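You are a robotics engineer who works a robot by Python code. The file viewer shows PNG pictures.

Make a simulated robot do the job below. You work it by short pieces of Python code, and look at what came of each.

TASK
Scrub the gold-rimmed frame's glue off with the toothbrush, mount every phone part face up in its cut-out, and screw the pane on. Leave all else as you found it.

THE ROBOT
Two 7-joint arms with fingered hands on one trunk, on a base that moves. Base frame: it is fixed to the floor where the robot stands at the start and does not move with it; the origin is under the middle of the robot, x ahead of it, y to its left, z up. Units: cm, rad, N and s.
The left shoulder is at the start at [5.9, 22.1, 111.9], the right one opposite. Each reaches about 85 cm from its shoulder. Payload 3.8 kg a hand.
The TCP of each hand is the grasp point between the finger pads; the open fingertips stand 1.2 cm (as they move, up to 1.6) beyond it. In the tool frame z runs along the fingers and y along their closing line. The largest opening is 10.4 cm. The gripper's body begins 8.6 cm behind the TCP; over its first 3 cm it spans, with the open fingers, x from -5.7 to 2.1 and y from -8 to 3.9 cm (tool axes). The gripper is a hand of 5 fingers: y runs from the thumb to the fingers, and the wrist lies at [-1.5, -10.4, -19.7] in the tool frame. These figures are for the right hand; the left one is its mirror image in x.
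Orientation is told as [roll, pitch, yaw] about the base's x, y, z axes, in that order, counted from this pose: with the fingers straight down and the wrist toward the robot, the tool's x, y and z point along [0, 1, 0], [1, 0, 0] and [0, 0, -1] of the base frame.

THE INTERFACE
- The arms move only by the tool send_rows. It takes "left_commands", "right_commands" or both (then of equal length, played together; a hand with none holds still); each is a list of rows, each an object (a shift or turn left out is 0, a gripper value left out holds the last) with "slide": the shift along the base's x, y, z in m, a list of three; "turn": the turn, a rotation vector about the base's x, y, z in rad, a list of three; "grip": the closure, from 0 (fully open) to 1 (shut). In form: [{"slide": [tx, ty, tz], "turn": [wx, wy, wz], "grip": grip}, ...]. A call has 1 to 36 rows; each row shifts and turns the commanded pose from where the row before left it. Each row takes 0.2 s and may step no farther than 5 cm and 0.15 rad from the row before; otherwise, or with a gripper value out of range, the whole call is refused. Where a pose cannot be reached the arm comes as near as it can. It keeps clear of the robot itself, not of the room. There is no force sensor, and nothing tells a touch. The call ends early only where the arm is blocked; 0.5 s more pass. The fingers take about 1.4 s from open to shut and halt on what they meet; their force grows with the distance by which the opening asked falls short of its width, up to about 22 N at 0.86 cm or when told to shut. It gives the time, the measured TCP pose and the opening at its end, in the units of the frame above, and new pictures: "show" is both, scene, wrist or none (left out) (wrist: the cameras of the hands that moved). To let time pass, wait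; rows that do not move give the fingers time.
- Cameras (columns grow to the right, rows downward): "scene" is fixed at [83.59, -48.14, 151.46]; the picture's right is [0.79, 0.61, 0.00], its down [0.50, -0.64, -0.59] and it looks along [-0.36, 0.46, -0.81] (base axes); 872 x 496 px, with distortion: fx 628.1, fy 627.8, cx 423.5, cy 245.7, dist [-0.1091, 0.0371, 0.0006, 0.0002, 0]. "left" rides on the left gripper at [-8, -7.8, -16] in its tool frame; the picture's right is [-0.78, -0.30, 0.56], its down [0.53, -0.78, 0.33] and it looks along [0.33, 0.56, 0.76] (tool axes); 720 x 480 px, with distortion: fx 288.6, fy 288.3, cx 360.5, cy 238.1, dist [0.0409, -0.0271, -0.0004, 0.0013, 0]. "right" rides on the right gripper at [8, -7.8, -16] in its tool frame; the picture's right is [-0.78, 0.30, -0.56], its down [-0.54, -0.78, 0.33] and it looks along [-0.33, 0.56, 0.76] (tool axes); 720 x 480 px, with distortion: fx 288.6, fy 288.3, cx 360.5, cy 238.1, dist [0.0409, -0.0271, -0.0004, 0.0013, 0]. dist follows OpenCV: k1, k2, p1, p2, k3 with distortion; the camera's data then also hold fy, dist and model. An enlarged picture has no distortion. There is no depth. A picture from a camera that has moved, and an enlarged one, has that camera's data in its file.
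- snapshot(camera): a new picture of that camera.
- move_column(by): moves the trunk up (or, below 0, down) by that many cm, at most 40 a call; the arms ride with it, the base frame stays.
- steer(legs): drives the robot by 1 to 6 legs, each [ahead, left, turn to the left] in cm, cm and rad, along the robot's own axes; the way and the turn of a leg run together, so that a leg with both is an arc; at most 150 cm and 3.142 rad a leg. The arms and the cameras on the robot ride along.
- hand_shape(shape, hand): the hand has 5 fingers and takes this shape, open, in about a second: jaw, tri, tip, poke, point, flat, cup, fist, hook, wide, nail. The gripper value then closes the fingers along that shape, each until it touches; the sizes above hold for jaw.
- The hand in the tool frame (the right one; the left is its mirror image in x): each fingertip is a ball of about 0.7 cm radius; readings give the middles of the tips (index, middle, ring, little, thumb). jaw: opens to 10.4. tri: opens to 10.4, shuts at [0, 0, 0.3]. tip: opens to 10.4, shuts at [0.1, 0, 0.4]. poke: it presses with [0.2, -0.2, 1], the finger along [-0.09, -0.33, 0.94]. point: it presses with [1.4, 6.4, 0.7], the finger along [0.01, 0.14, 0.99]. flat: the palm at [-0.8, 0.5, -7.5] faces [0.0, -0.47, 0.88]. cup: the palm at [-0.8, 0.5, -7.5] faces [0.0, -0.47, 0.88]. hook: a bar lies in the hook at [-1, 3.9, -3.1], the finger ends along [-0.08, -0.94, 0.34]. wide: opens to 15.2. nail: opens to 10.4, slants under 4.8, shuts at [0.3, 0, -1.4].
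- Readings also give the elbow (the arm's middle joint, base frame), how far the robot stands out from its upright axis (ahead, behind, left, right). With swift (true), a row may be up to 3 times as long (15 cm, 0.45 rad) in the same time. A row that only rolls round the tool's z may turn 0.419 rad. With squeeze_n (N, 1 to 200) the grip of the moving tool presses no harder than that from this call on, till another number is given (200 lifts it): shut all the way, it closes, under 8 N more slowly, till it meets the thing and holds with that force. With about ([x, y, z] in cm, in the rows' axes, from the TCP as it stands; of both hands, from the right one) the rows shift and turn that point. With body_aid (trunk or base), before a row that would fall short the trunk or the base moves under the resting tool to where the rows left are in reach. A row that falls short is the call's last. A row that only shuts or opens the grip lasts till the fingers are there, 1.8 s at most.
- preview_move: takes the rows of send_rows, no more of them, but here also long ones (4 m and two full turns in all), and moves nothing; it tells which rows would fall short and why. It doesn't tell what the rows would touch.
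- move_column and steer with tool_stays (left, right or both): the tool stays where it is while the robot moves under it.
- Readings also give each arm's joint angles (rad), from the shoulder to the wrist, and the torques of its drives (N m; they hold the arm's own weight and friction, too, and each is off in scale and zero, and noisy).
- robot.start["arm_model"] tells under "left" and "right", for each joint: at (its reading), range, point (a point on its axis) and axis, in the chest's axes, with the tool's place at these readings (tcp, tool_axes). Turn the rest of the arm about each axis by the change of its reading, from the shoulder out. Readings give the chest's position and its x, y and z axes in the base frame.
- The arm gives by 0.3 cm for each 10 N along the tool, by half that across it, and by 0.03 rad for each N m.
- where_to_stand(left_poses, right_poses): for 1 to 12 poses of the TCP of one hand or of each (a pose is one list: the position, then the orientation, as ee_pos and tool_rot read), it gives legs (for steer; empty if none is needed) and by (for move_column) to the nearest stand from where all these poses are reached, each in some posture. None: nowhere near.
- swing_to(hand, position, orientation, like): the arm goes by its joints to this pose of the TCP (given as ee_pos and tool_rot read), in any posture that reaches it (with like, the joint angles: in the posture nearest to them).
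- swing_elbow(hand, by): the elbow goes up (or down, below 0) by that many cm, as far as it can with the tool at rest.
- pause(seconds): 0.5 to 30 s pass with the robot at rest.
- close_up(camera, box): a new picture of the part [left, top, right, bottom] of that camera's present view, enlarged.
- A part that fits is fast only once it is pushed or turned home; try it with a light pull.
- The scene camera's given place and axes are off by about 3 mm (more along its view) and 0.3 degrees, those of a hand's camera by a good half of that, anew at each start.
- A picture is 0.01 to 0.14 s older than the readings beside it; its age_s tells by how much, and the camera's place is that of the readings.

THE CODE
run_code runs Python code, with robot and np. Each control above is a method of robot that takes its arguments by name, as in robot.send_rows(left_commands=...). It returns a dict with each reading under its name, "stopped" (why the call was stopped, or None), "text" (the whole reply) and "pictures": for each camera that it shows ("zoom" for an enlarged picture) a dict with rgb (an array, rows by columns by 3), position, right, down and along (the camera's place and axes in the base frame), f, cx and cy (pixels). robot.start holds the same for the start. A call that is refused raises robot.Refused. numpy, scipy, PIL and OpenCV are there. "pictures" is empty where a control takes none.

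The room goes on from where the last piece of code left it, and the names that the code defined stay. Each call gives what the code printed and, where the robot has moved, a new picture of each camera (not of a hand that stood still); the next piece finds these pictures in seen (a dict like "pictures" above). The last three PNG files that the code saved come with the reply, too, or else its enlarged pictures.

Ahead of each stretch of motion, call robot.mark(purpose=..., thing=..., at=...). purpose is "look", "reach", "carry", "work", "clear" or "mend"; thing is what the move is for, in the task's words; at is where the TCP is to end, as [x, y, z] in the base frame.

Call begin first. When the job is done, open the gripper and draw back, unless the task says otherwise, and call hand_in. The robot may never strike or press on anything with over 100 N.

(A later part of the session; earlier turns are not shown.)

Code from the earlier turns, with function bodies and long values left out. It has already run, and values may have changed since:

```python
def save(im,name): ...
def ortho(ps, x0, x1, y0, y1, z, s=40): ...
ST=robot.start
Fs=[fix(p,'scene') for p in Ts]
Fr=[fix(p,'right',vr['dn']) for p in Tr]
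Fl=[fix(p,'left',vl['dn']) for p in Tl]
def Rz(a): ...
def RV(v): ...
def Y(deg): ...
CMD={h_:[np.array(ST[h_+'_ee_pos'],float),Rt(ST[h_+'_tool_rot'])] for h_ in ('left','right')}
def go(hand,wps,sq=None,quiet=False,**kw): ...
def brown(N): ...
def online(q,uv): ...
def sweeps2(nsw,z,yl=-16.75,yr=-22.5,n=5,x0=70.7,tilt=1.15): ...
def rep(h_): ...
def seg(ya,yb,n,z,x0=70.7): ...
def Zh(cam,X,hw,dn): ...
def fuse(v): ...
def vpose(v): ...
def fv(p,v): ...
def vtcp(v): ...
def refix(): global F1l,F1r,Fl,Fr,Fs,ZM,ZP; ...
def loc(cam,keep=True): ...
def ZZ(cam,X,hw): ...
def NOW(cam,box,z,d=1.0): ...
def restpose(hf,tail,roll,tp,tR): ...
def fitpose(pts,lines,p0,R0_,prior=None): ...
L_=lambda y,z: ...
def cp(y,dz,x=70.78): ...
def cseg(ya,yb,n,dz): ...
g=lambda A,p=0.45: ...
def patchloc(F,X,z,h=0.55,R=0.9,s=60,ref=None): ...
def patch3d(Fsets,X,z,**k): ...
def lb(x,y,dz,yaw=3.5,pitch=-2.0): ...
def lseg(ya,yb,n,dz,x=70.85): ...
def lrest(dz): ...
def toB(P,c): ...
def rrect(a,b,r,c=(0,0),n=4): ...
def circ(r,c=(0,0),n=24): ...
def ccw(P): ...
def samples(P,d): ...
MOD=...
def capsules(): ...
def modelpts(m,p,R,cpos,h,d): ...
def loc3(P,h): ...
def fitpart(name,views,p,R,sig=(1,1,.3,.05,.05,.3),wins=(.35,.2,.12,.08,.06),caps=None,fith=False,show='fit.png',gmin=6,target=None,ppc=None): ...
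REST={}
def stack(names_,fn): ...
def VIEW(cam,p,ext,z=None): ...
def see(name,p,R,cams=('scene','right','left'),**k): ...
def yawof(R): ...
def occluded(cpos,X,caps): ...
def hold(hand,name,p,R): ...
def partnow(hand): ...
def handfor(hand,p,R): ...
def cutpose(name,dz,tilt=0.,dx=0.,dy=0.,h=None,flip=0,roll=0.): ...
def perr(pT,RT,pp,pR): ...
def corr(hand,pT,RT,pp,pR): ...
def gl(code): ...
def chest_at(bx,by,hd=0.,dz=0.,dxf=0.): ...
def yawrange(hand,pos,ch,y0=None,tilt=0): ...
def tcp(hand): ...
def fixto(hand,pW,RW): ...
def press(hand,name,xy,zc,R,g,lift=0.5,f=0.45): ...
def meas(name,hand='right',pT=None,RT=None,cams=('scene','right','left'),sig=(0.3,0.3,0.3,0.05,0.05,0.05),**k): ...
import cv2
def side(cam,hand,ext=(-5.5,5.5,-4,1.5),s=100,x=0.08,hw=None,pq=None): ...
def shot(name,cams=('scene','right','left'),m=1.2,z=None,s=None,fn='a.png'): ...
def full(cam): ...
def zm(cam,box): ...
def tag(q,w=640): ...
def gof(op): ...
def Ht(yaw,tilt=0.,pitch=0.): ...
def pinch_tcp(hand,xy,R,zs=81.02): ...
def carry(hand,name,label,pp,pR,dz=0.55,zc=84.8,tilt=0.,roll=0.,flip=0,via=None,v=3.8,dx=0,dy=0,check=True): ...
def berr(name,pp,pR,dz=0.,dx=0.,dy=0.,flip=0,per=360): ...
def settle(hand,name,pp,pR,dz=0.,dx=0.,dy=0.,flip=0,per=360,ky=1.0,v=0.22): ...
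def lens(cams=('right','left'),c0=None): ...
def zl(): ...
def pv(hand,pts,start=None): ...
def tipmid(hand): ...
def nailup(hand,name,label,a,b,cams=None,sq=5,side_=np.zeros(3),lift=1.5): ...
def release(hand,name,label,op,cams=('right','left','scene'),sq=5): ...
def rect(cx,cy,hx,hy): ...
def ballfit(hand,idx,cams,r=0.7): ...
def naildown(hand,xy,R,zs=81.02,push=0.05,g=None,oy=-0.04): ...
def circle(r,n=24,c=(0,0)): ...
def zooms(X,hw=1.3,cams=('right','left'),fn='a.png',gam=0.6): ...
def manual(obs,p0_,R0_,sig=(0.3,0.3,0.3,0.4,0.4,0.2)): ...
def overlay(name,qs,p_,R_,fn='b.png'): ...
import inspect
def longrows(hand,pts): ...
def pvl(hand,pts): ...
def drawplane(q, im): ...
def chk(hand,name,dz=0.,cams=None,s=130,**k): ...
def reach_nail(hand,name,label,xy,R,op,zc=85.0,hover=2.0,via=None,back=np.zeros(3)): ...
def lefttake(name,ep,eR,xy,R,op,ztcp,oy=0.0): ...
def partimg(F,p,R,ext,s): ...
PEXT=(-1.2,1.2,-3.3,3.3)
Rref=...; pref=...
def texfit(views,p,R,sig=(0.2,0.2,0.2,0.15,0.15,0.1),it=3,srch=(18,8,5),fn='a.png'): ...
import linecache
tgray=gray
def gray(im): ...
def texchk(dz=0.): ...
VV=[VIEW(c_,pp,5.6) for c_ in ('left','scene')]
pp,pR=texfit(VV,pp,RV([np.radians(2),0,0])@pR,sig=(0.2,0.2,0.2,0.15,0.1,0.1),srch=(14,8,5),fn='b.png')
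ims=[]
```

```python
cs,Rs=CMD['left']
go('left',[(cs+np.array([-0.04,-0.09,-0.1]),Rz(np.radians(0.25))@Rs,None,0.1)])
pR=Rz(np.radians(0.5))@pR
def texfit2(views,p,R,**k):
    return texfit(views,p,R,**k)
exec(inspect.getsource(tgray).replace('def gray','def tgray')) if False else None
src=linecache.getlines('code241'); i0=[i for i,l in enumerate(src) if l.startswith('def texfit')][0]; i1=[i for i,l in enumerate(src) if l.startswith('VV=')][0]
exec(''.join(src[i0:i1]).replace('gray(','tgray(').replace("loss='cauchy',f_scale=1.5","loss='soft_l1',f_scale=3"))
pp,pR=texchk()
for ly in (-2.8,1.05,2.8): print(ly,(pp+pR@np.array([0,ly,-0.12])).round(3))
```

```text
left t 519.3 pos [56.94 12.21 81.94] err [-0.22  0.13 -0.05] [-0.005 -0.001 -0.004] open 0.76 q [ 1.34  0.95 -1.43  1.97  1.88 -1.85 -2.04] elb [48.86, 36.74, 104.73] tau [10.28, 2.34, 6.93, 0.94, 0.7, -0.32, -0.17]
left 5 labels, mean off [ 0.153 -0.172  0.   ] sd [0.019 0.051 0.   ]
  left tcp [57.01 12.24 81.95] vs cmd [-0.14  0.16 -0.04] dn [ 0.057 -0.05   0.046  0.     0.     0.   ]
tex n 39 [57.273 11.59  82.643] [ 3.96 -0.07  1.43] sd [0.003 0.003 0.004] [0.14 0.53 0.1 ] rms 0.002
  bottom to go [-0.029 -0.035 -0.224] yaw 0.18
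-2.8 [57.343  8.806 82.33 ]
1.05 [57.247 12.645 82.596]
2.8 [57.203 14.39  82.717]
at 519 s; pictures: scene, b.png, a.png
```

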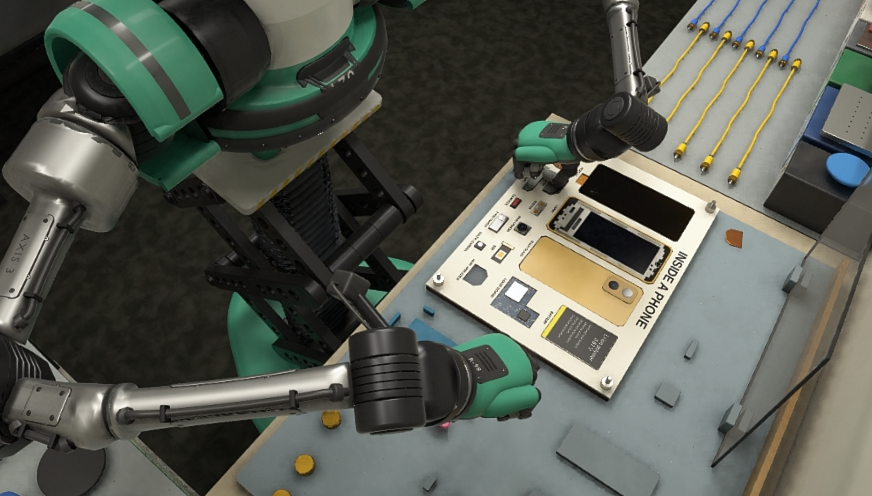

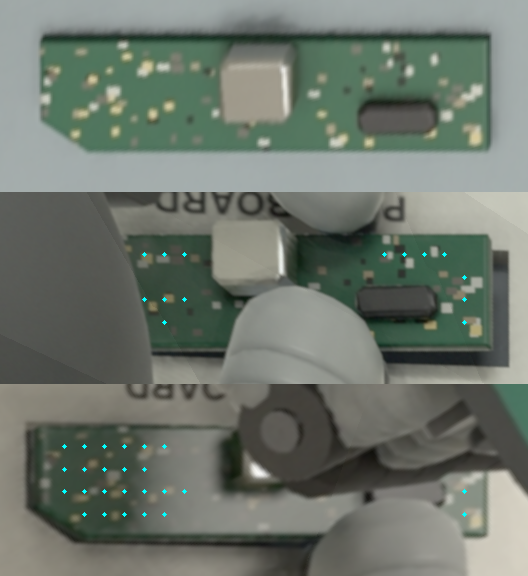

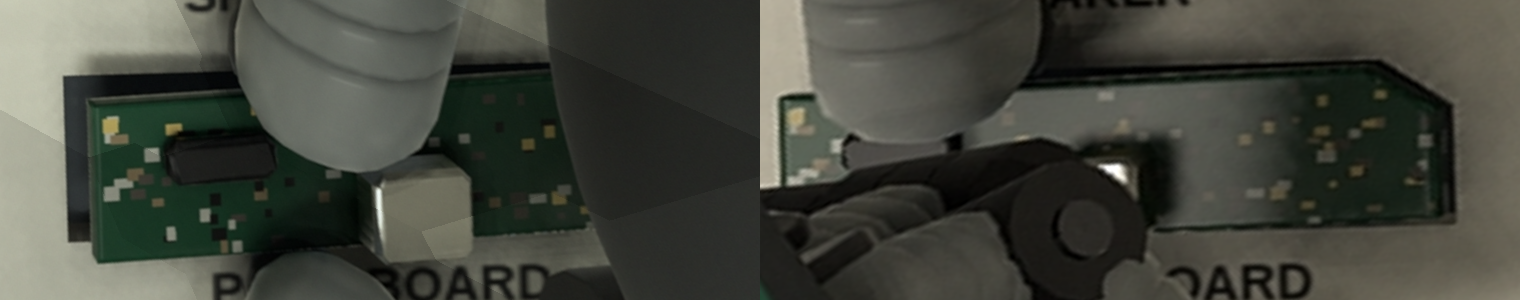

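```python
cs,Rs=CMD['left']; t0=np.array(ST['left_joint torques'])
go('left',[(cs+np.array([-0.025,0.0,-0.27]),Rs,None,0.12)])
print(np.round(np.array(ST['left_joint torques'])-t0,1))
hold_=None
pp,pR=texchk()
for ly in (-2.8,1.05,2.8): print(ly,(pp+pR@np.array([0,ly,-0.12])).round(3))
```

```text
left t 520.3 pos [57.02 12.12 81.79] err [-0.11  0.04  0.07] [-0.004 -0.003 -0.005] open 0.78 q [ 1.34  0.95 -1.43  1.97  1.88 -1.85 -2.04] elb [48.66, 36.48, 104.44] tau [9.45, 2.35, 6.34, 0.68, 0.48, 0.04, -0.25]
[-0.8  0.  -0.6 -0.3 -0.2  0.4 -0.1]
left 5 labels, mean off [ 0.078 -0.025  0.   ] sd [0.014 0.051 0.   ]
  left tcp [56.98 12.18 81.78] vs cmd [-0.15  0.1   0.07] dn [ 0.012 -0.039  0.073  0.     0.    -0.   ]
tex n 38 [57.216 11.532 82.482] [ 3.56 -1.56  1.89] sd [0.003 0.003 0.004] [0.14 0.55 0.1 ] rms 0.002
  bottom to go [ 0.025  0.023 -0.062] yaw -0.28
-2.8 [57.316  8.747 82.188]
1.05 [57.183 12.587 82.427]
2.8 [57.122 14.333 82.536]
at 520 s; pictures: scene, b.png, a.png
```

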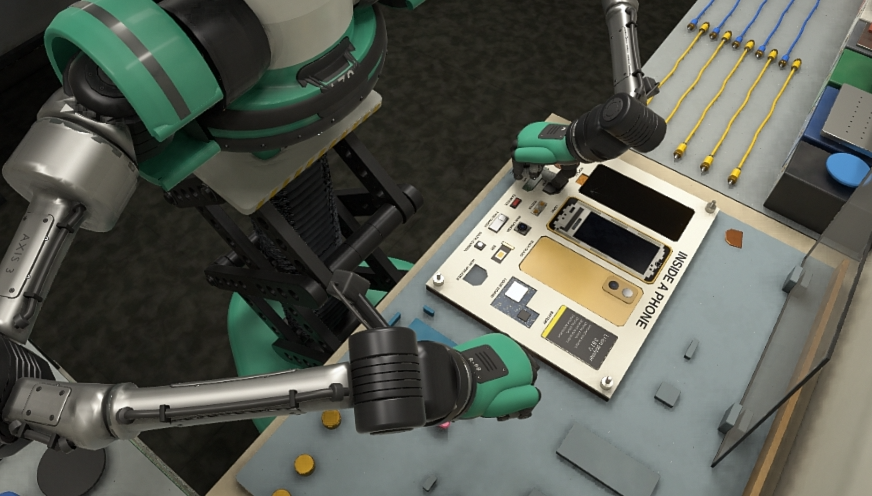

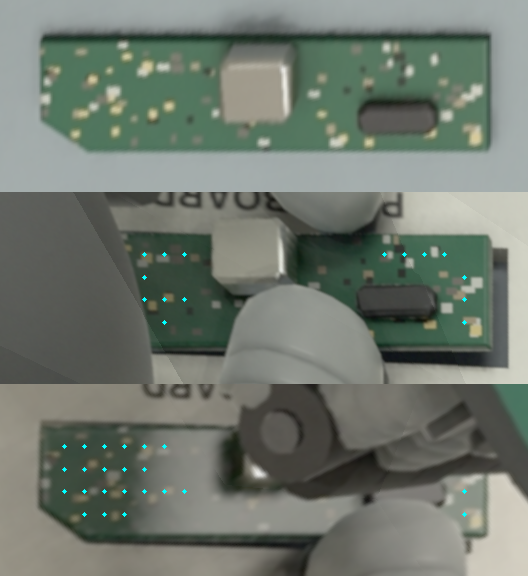

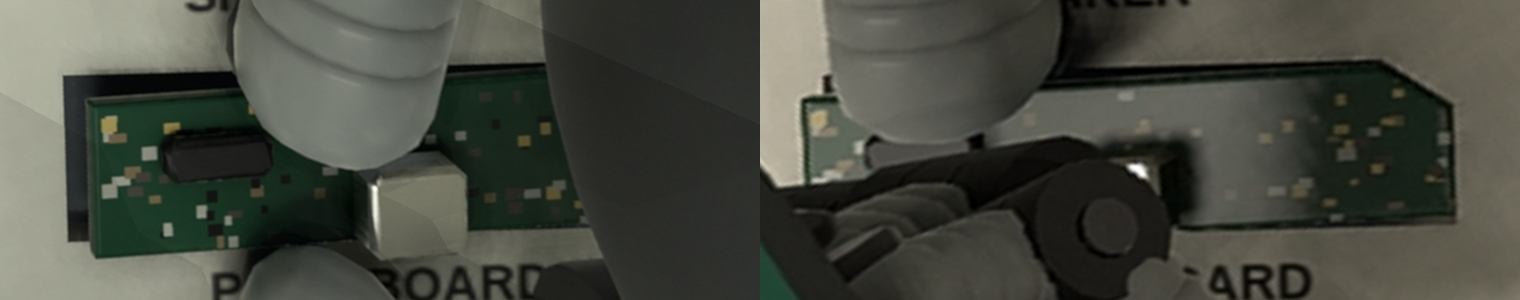

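```python
release('left','port','port board',1.35,cams=('left','scene'))
pT,RT=cutpose('port',-0.3)
a,b=texfit([VIEW(c_,pT,5.6) for c_ in ('left','scene')],pT+[0,0,0.05],RT,sig=(0.1,0.1,0.2,0.1,0.1,0.05),fn='b.png')
```

```text
left t 521.3 pos [56.99 12.08 81.78] err [-0.14 -0.    0.06] [-0.004 -0.003 -0.005] open 1.34 q [ 1.34  0.95 -1.43  1.97  1.88 -1.85 -2.04] elb [48.66, 36.48, 104.44] tau [10.34, 3.13, 6.57, 0.93, 0.41, -0.1, -0.18]
tips [[-0.37, 1.3, -1.25], [0.8, -0.3, -5.69], [2.47, -0.53, -6.33], [3.59, -0.57, -6.9], [-0.35, -1.59, -1.58]]
left 5 labels, mean off [ 0.062 -0.037  0.   ] sd [0.016 0.054 0.   ]
  left tcp [56.95 12.14 81.78] vs cmd [-0.18  0.06  0.06] dn [ 0.016 -0.035  0.067  0.     0.    -0.   ]
tex n 39 [57.207 11.55  82.142] [ 0.02 -0.23  1.63] sd [0.003 0.002 0.004] [0.13 0.55 0.09] rms 0.002
at 521 s; pictures: scene, left, a.png, b.png
```

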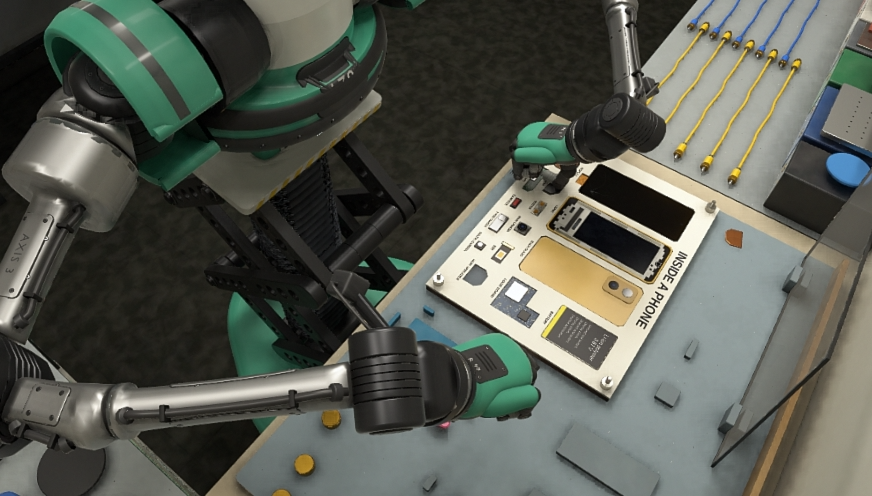

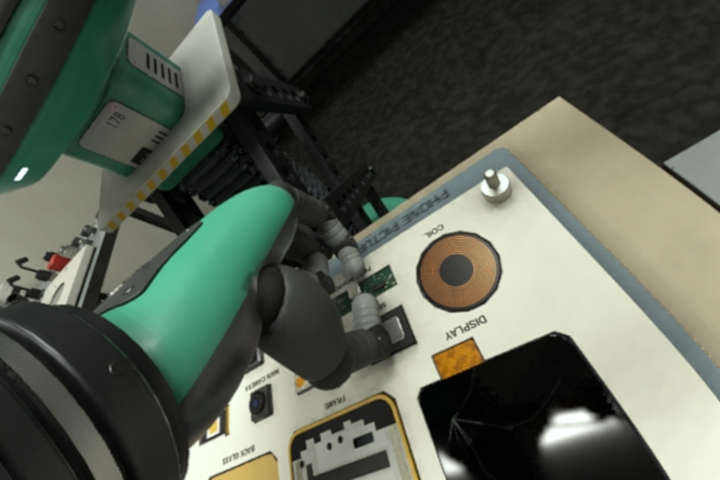

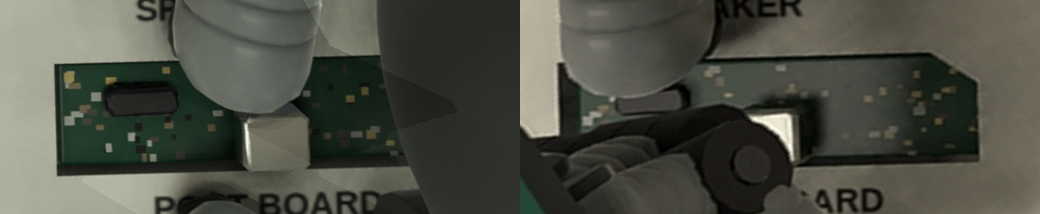

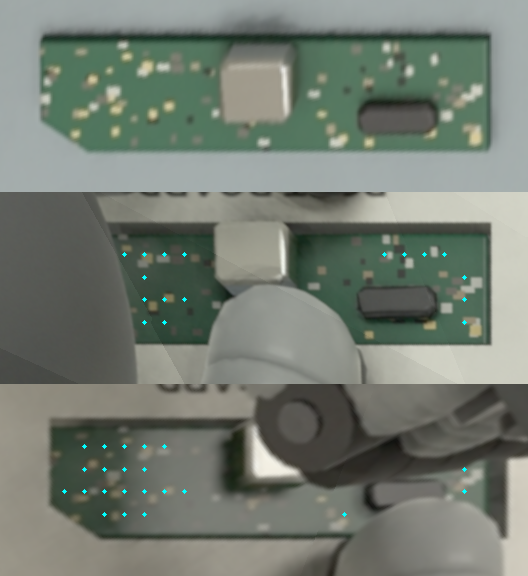

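```python
qa=zm('scene',[690,90,872,290]); 
qb=zm('right',[340,0,520,120])
ims=[np.clip(255*(q['rgb']/255.)**0.6,0,255).astype(np.uint8) for q in (qa,qb)]
print([i.shape for i in ims])
h_=min(i.shape[0] for i in ims)
save(np.hstack([i[:h_] for i in ims]),'a.png')
print([ (np.round(F[0]['position'],1),len(F)) for F in (Fl,F1l,Fr,F1r)])
bx=(76,106,18,48)
save(np.hstack([np.clip(255*(ortho(F,*bx,81.0,s=24)/255.)**0.6,0,255).astype(np.uint8) for F in (Fs,F1l)]),'b.png')
```

```text
[(500, 872, 3), (482, 720, 3)]
[(array([ 48.8,  -0. , 115.8]), 42), (array([ 64.4,  -0.2, 115.7]), 38), (array([ 33.6, -25.9, 117.8]), 25), (array([ 49.1, -26. , 117.8]), 75)]
at 521 s; pictures: a.png, b.png
```

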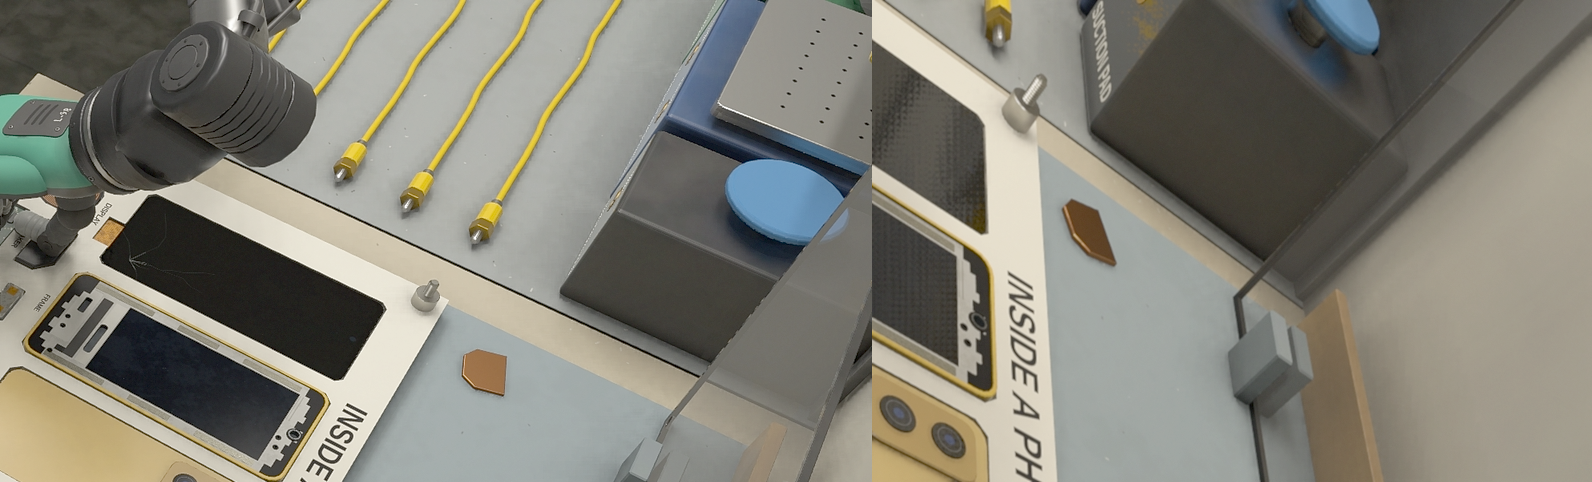

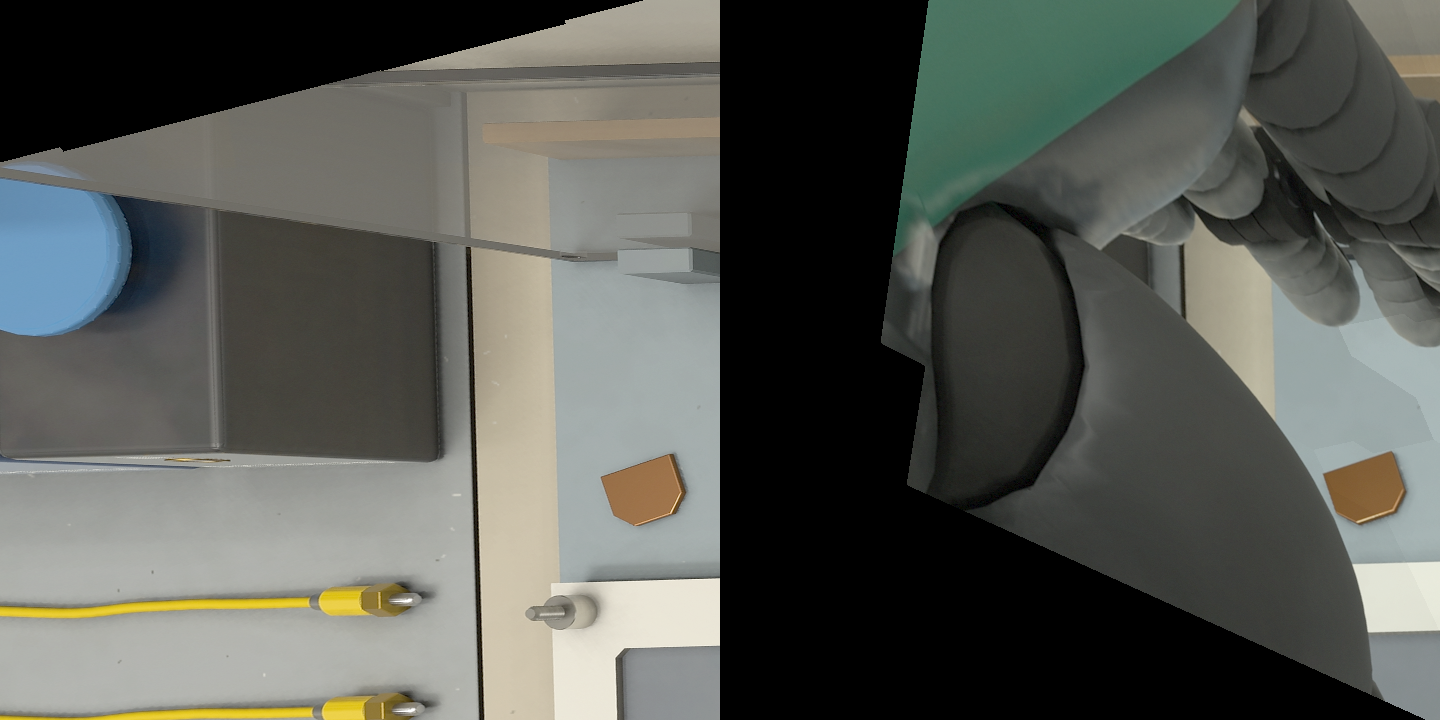

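```python
hq,hR=REST['heat']
xy=(hq+hR@np.array([-0.2,0,0]))[:2]
RH_=Ht(np.degrees(yawof(hR))+90,0,2.0)
reach_nail('left','heat','heat spreader',xy,RH_,3.3,zc=86.5,hover=2.4,via=[(np.array([70,15,87.]),Y(-125),None,4)],back=np.array([0.0,0,0]))
hq,hR=see('heat',hq,hR,sig=(0.15,0.15,0.05,0.001,0.001,0.06),wins=(0.15,0.1,0.06,0.05),show='b.png',fith=True)
```

```text
every row is in reach
left t 526.3 pos [85.83 20.96 82.59] err [-0.02 -0.05 -0.23] [ 0.004 -0.001  0.   ] open 3.31 q [ 1.41  0.87 -1.31  1.07  2.02 -1.18 -1.23] elb [51.35, 34.93, 105.98] tau [15.37, 4.03, 7.49, 1.0, 0.68, 0.39, -0.12]
[[-0.18, 2.35, -1.28], [0.85, -0.38, -4.76], [2.48, -0.67, -5.46], [3.7, -0.93, -6.24], [-0.2, -2.44, -1.58]]
left 4 labels, mean off [0.008 0.101 0.   ] sd [0.004 0.01  0.   ]
  left tcp [85.86 21.06 82.65] vs cmd [ 0.01  0.05 -0.18] dn [-0.024  0.006 -0.032  0.    -0.     0.   ]
heat p [85.451 20.935 81.233] rpy [-3.0000e-02 -4.0000e-02 -1.6167e+02] h 0.22 sd [0.003 0.004 0.003] [0.05 0.05 0.23] inl [92, 147, 26, 13, 42, 27]
at 526 s; pictures: scene, left, b.png
```

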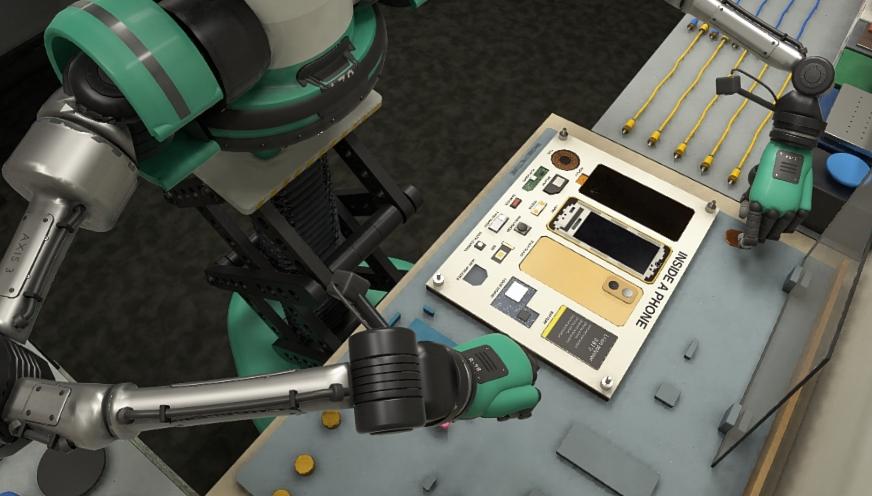

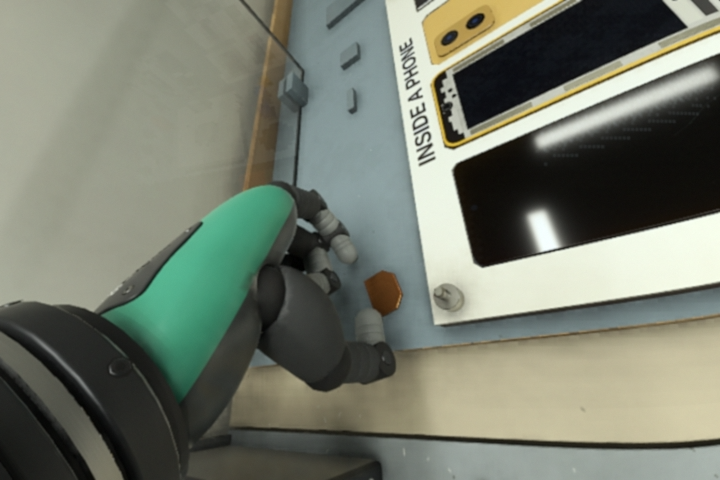

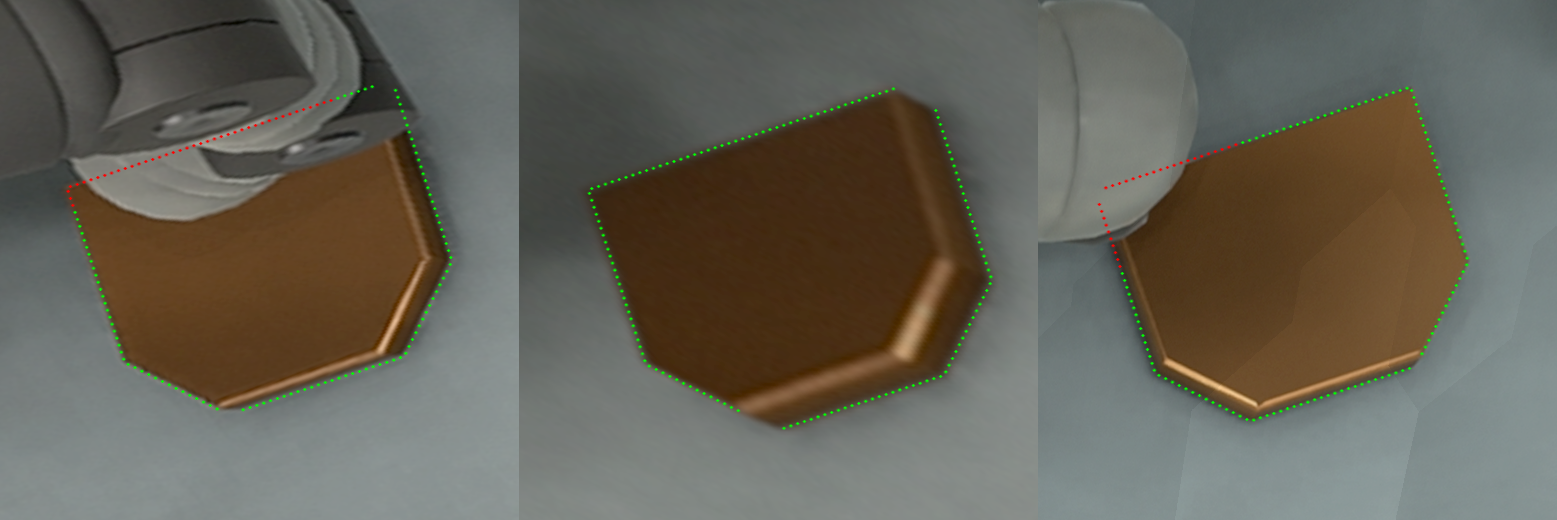

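```python
MOD['heat']['H']=MOD['heat']['h']=0.21
xy=(hq+hR@np.array([-0.2,0,0]))[:2]
RH_=Ht(np.degrees(yawof(hR))+90,0,2.5)
a,b=lefttake('heat',hq,hR,xy,RH_,3.3,80.40,oy=-0.05)
```

```text
left t 527.6 pos [85.8  20.9  80.48] err [-0.05  0.01 -0.1 ] [ 0.003 -0.     0.002] open 3.31 q [ 1.37  0.85 -1.3   1.03  2.03 -1.16 -1.27] elb [51.18, 34.67, 105.1] tau [15.28, 3.73, 7.45, 0.93, 0.73, 0.35, -0.15]
[-0.1 -0.3 -0.  -0.1  0.  -0.  -0. ] [[-0.18, 2.35, -1.28], [0.85, -0.38, -4.76], [2.48, -0.67, -5.46], [3.7, -0.93, -6.24], [-0.2, -2.44, -1.58]]
left 4 labels, mean off [-0.034  0.099  0.   ] sd [0.005 0.024 0.   ]
  left tcp [85.8  20.95 80.51] vs cmd [-0.04  0.05 -0.07] dn [-0.021  0.004 -0.026  0.    -0.    -0.   ]
heat p [85.453 20.925 81.233] rpy [-2.000e-02 -4.000e-02 -1.615e+02] h 0.21 sd [0.004 0.005 0.001] [0.06 0.06 0.33] inl [13, 23, 55, 21]
part in tool [-0.34 -0.06 -0.73]
at 528 s; pictures: scene, left, b.png, a.png
```

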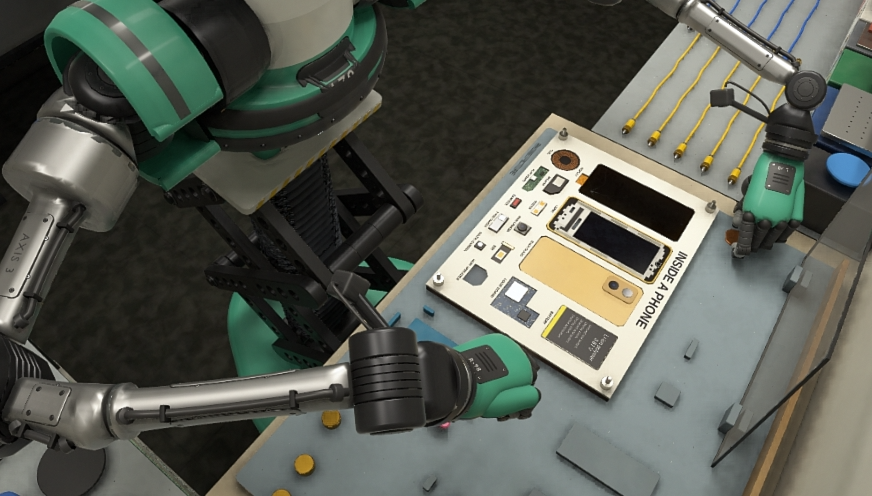

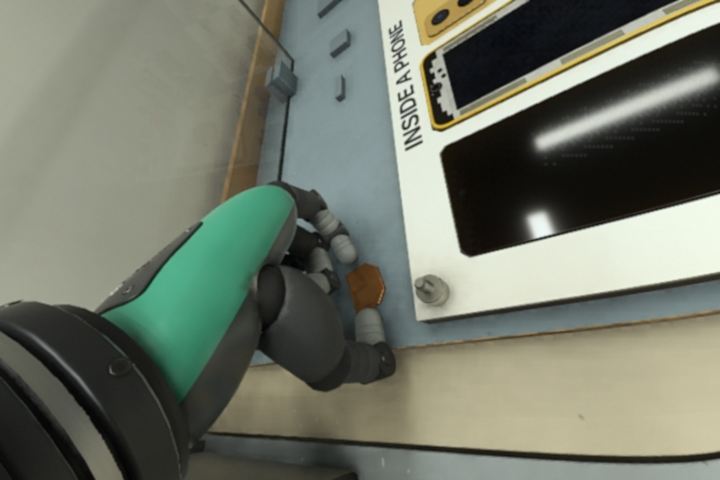

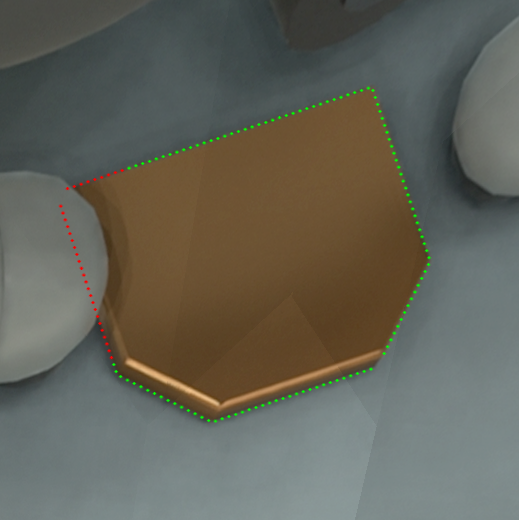

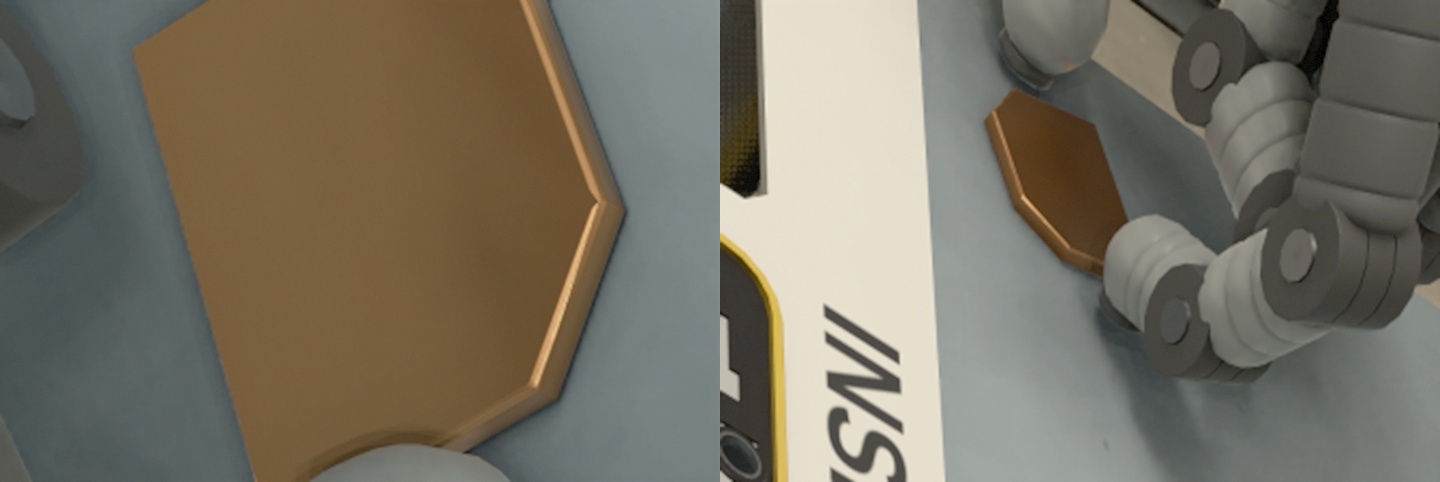

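```python
cs,Rs=CMD['left']; t0=np.array(ST['left_joint torques'])
go('left',[(cs+np.array([0,0,-0.15]),Rs,None,0.15)])
print(np.round(np.array(ST['left_joint torques'])-t0,1))
pp,pR=nailup('left','heat','heat spreader',a,b,cams=('left','right','scene'))
```

```text
left t 528.2 pos [85.66 20.88 80.41] err [-0.19 -0.01 -0.02] [ 0.003 -0.002  0.003] open 3.3 q [ 1.37  0.85 -1.3   1.04  2.03 -1.16 -1.27] elb [50.93, 34.59, 104.87] tau [15.34, 3.91, 7.16, 1.1, 0.68, 0.23, -0.11]
[ 0.1  0.2 -0.3  0.2 -0.  -0.1  0. ]
left t 529.3 pos [85.66 20.87 80.42] err [-0.19 -0.02 -0.01] [ 0.002 -0.002  0.002] open 2.44 q [ 1.37  0.85 -1.3   1.04  2.03 -1.16 -1.27] elb [51.13, 34.9, 104.75] tau [15.03, 3.22, 7.28, 0.71, 0.78, 0.32, -0.18]
tips [[-0.37, 2.01, -1.23], [0.78, -0.38, -5.19], [2.44, -0.7, -5.91], [3.59, -0.71, -6.52], [-0.25, -2.01, -1.44]]
left 4 labels, mean off [0.08  0.006 0.   ] sd [0.001 0.008 0.   ]
  left tcp [85.7  20.92 80.44] vs cmd [-0.14  0.02  0.02] dn [ 0.012 -0.008  0.01  -0.     0.     0.   ]
heat p [85.498 20.959 81.233] rpy [-2.000e-02 -5.000e-02 -1.613e+02] h 0.21 sd [0.008 0.009 0.001] [0.06 0.06 0.51] inl [1, 11, 33, 8]
left t 530.3 pos [85.8  20.84 82.07] err [-0.05 -0.05  0.14] [ 0.002 -0.003  0.002] open 2.44 q [ 1.41  0.86 -1.33  1.06  2.05 -1.17 -1.25] elb [51.2, 34.91, 105.73] tau [15.76, 3.83, 7.56, 0.32, 0.75, 0.21, -0.15]
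[[-0.37, 2.01, -1.23], [0.84, -0.29, -5.72], [2.52, -0.53, -6.36], [3.68, -0.59, -6.97], [-0.25, -2.01, -1.44]]
left 4 labels, mean off [ 0.023 -0.094  0.   ] sd [0.011 0.009 0.   ]
  left tcp [85.8  20.95 81.96] vs cmd [-0.05  0.05  0.03] dn [ 0.055  0.079  0.016 -0.001  0.    -0.   ]
heat p [85.571 21.    82.854] rpy [-1.0000e-02 -5.7100e+00 -1.6079e+02] h 0.21 sd [0.006 0.01  0.006] [0.29 0.25 0.4 ] inl [11, 20, 43, 7, 48, 28]
 in hand:  to go [ 0.021 -0.008 -0.107] [ 1.79 -5.43 -0.58]
at 530 s; pictures: scene, left, a.png, fit.png
```

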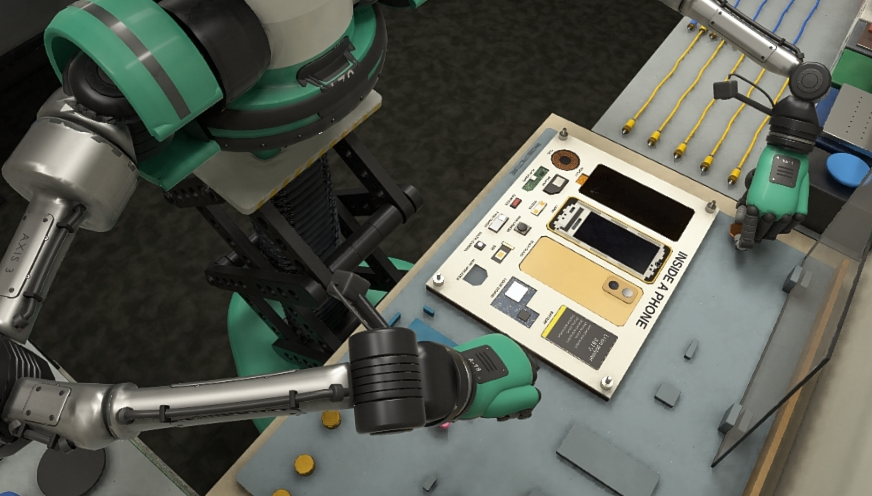

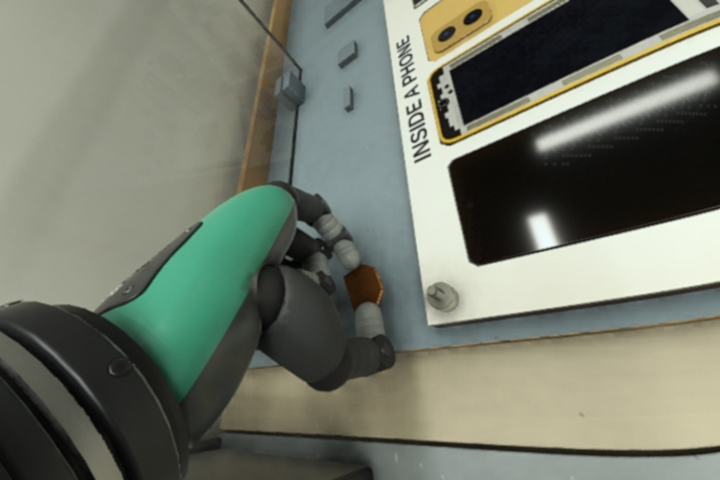

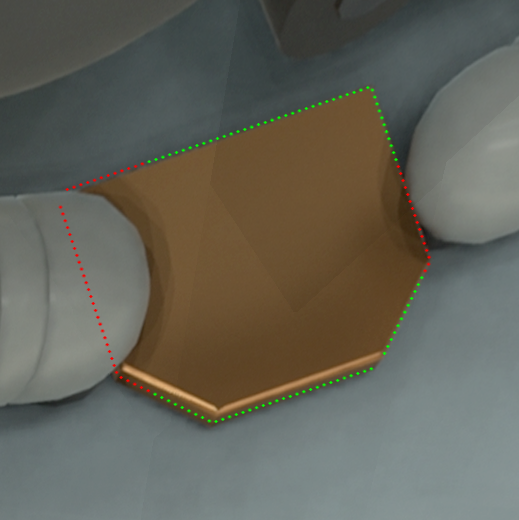

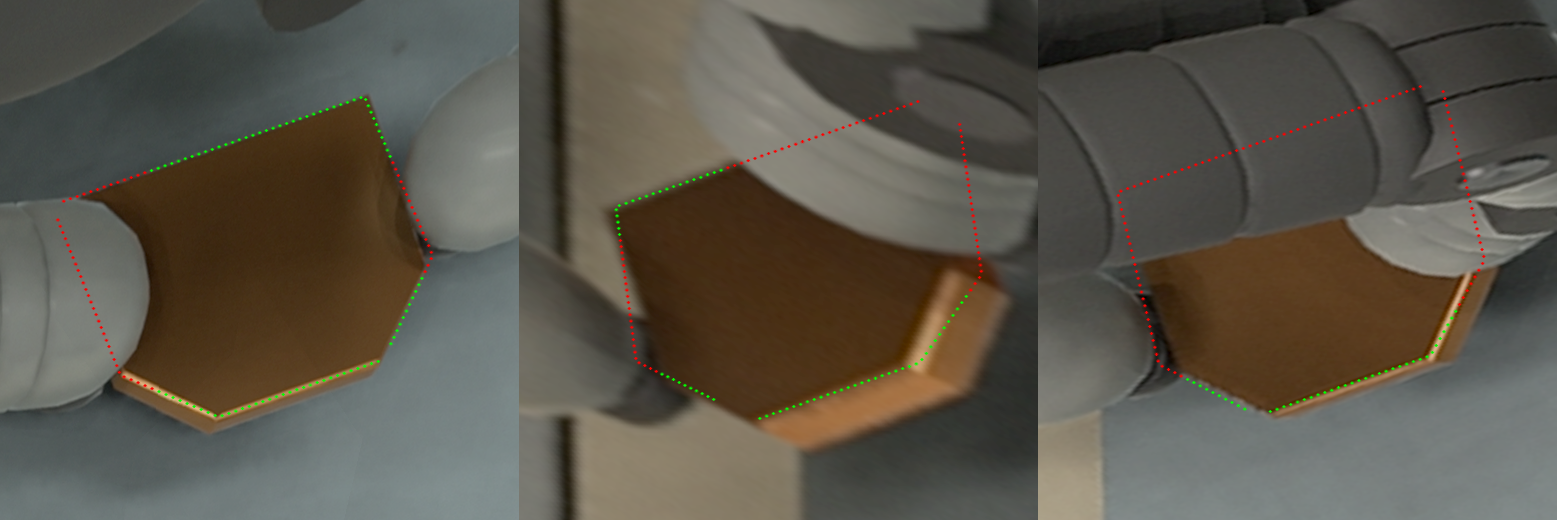

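```python
pn,Rn=partnow('left')
pp,pR=see('heat',pn+[-0.05,0,0],Rn,cams=('left','right','scene'),sig=(0.1,0.1,0.05,0.02,0.03,0.03),wins=(0.07,0.06,0.05,0.04),show='b.png')
print(pn.round(3))
```

```text
heat p [85.528 21.008 82.749] rpy [   0.53    0.88 -160.52] h 0.21 sd [0.004 0.006 0.005] [0.24 0.24 0.32] inl [12, 32, 25, 9, 57, 40]
[85.592 20.993 82.747]
at 530 s; pictures: b.png
```

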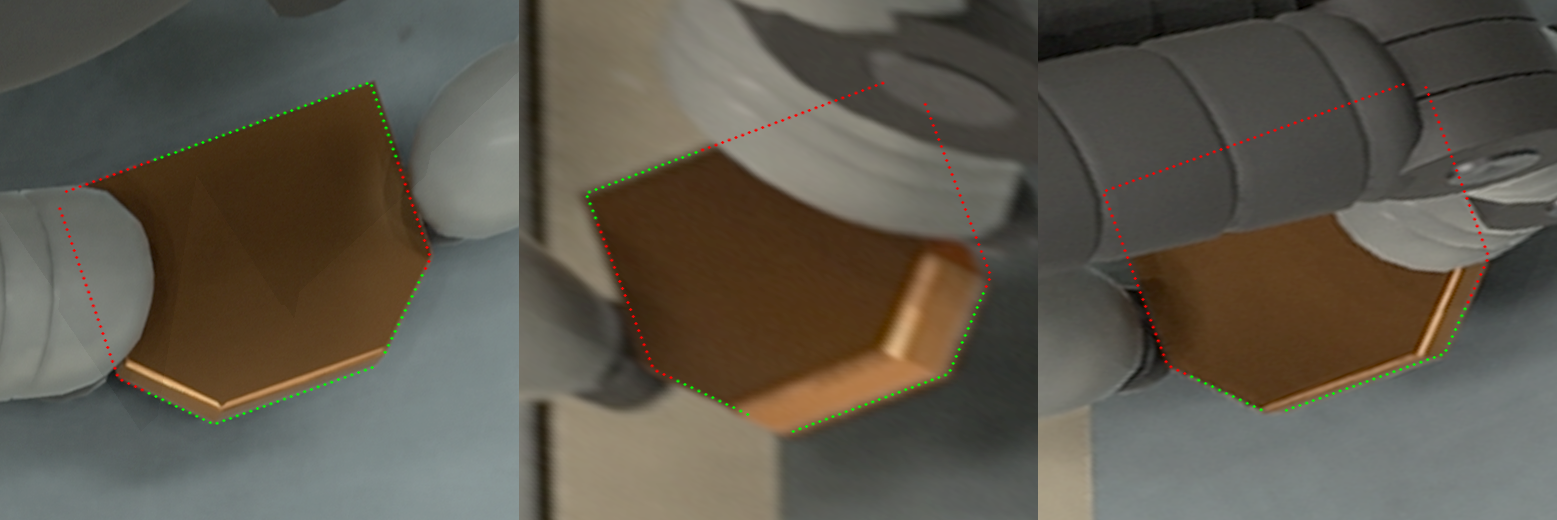

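```python
cs,Rs=CMD['left']
via=[(np.array([79.,13,87]),Rz(np.radians(55))@Rs,None,4),(np.array([69.,0,87]),Rz(np.radians(125))@Rs,None,4)]
r_=carry('left','heat','heat spreader',pp,pR,dz=0.5,zc=85.8,tilt=4,via=via)
if r_:
    pT,RT=r_
    print(ST['left_fingertips'],ST['chest position'])
    loc('right')
    pp,pR=chk('left','heat',cams=('left','right','scene'))
    shot('heat',cams=('left','right','scene'),m=0.8,z=82.3,s=110)
```

```text
every row is in reach
left t 537.3 pos [60.07 -7.99 82.21] err [ 0.   -0.12  0.01] [-0.002  0.003  0.   ] open 2.4 q [ 2.34 -0.33 -2.33  1.7   2.27 -1.38  3.01] elb [54.51, 3.01, 125.5] tau [10.79, 6.45, 3.29, -3.41, -0.03, -0.68, -0.11]
[[-0.37, 2.01, -1.23], [0.84, -0.29, -5.72], [2.44, -0.5, -6.4], [3.68, -0.59, -6.97], [-0.2, -2.09, -1.49]] [27.01, -7.64, 112.7]
right 2 labels, mean off [0.007 0.074 0.   ] sd [0.014 0.001 0.   ]
  right tcp [ 72.04 -25.13  91.01] vs cmd [ 0.04 -0.13  0.01] dn [ 0.021 -0.002  0.022  0.     0.    -0.   ]
left 10 labels, mean off [ 0.106 -0.133  0.   ] sd [0.018 0.052 0.   ]
  left tcp [60.06 -7.86 82.24] vs cmd [-0.01  0.02  0.04] dn [-0.059 -0.035  0.057  0.001 -0.001  0.   ]
  predicted [60.336 -7.987 83.018]  bottom to go [-0.036  0.038 -0.508] yaw 0.14
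heat p [60.33  -8.012 83.022] rpy [0.7  6.32 0.15] h 0.21 sd [0.008 0.011 0.014] [0.49 0.48 0.35] inl [24, 38, 17, 22]
  bottom to go [-0.022  0.06  -0.513] yaw 1.47
at 537 s; pictures: scene, left, b.png, a.png
```

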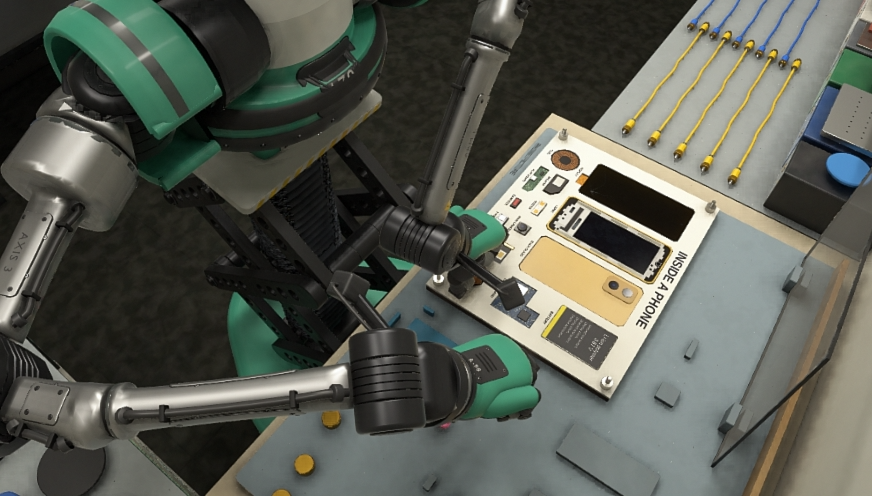

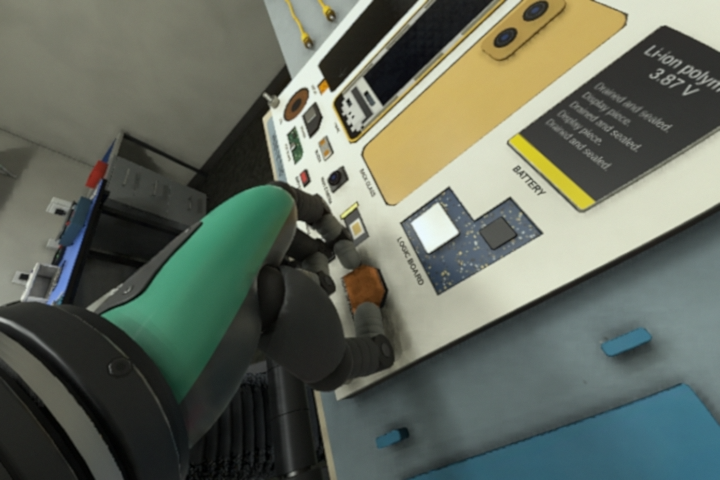

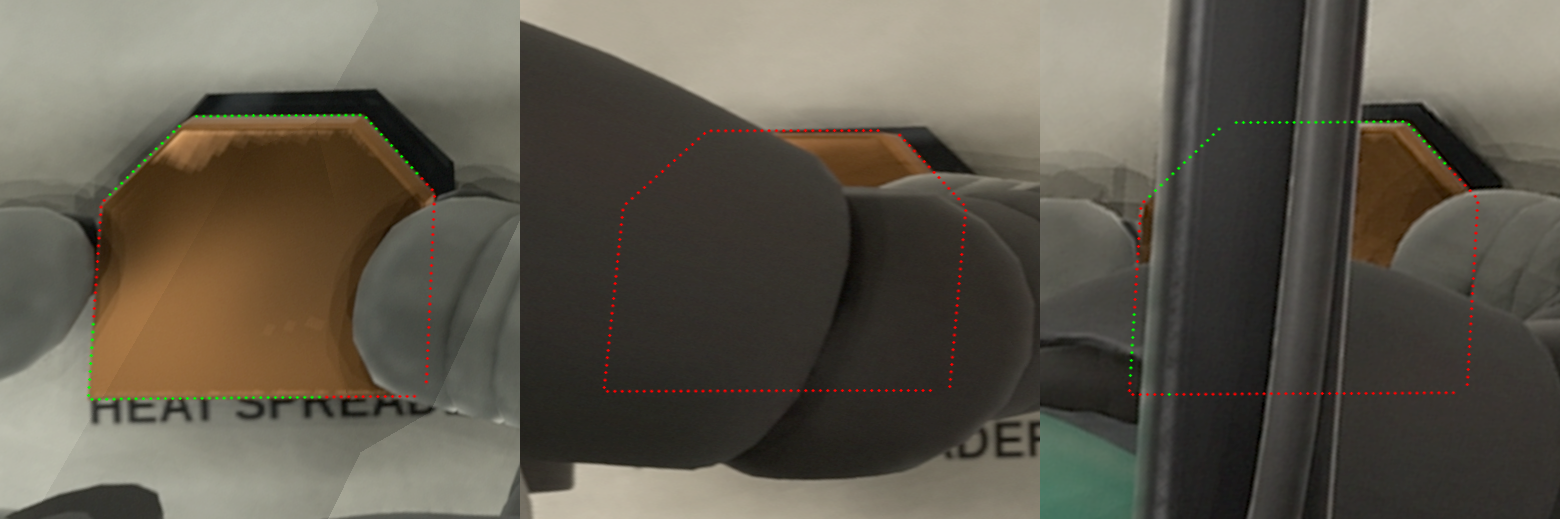

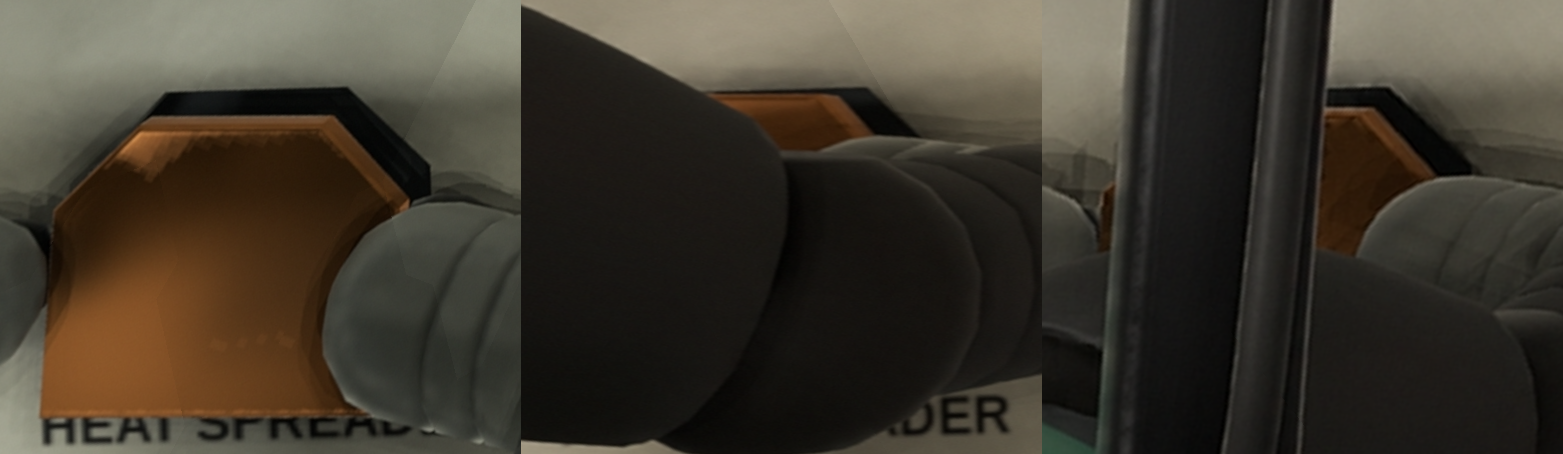

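```python
hold('left','heat',pp,pR)
t0=np.array(ST['left_joint torques'])
settle('left','heat',pp,pR,dz=0.14,v=0.18)
print(np.round(np.array(ST['left_joint torques'])-t0,1))
pp,pR=chk('left','heat',cams=('left',))
shot('heat',cams=('left','right','scene'),m=0.6,z=82.3,s=130)
```

```text
bottom to go [-0.022  0.06  -0.373] yaw 1.47
left t 538.2 pos [60.13 -7.95 81.83] err [ 0.09 -0.13  0.  ] [-0.004  0.002 -0.006] open 2.4 q [ 2.35 -0.34 -2.35  1.7   2.3  -1.36  3.01] elb [54.08, 2.65, 125.51] tau [10.9, 5.77, 3.28, -3.93, -0.03, -0.71, -0.16]
[ 0.1 -0.7 -0.  -0.5  0.  -0.  -0. ]
left 10 labels, mean off [0.075 0.058 0.   ] sd [0.028 0.043 0.   ]
  left tcp [60.11 -7.75 81.89] vs cmd [0.07 0.07 0.07] dn [-0.057 -0.059  0.123  0.    -0.001 -0.001]
  predicted [60.39  -7.902 82.674]  bottom to go [-0.082 -0.05  -0.165] yaw 0.18
heat p [60.39  -7.897 82.673] rpy [0.58 6.2  1.48] h 0.21 sd [0.009 0.012 0.014] [0.52 0.46 0.4 ] inl [30, 40, 15]
  bottom to go [-0.083 -0.054 -0.164] yaw 0.13
at 538 s; pictures: scene, left, b.png, a.png
```

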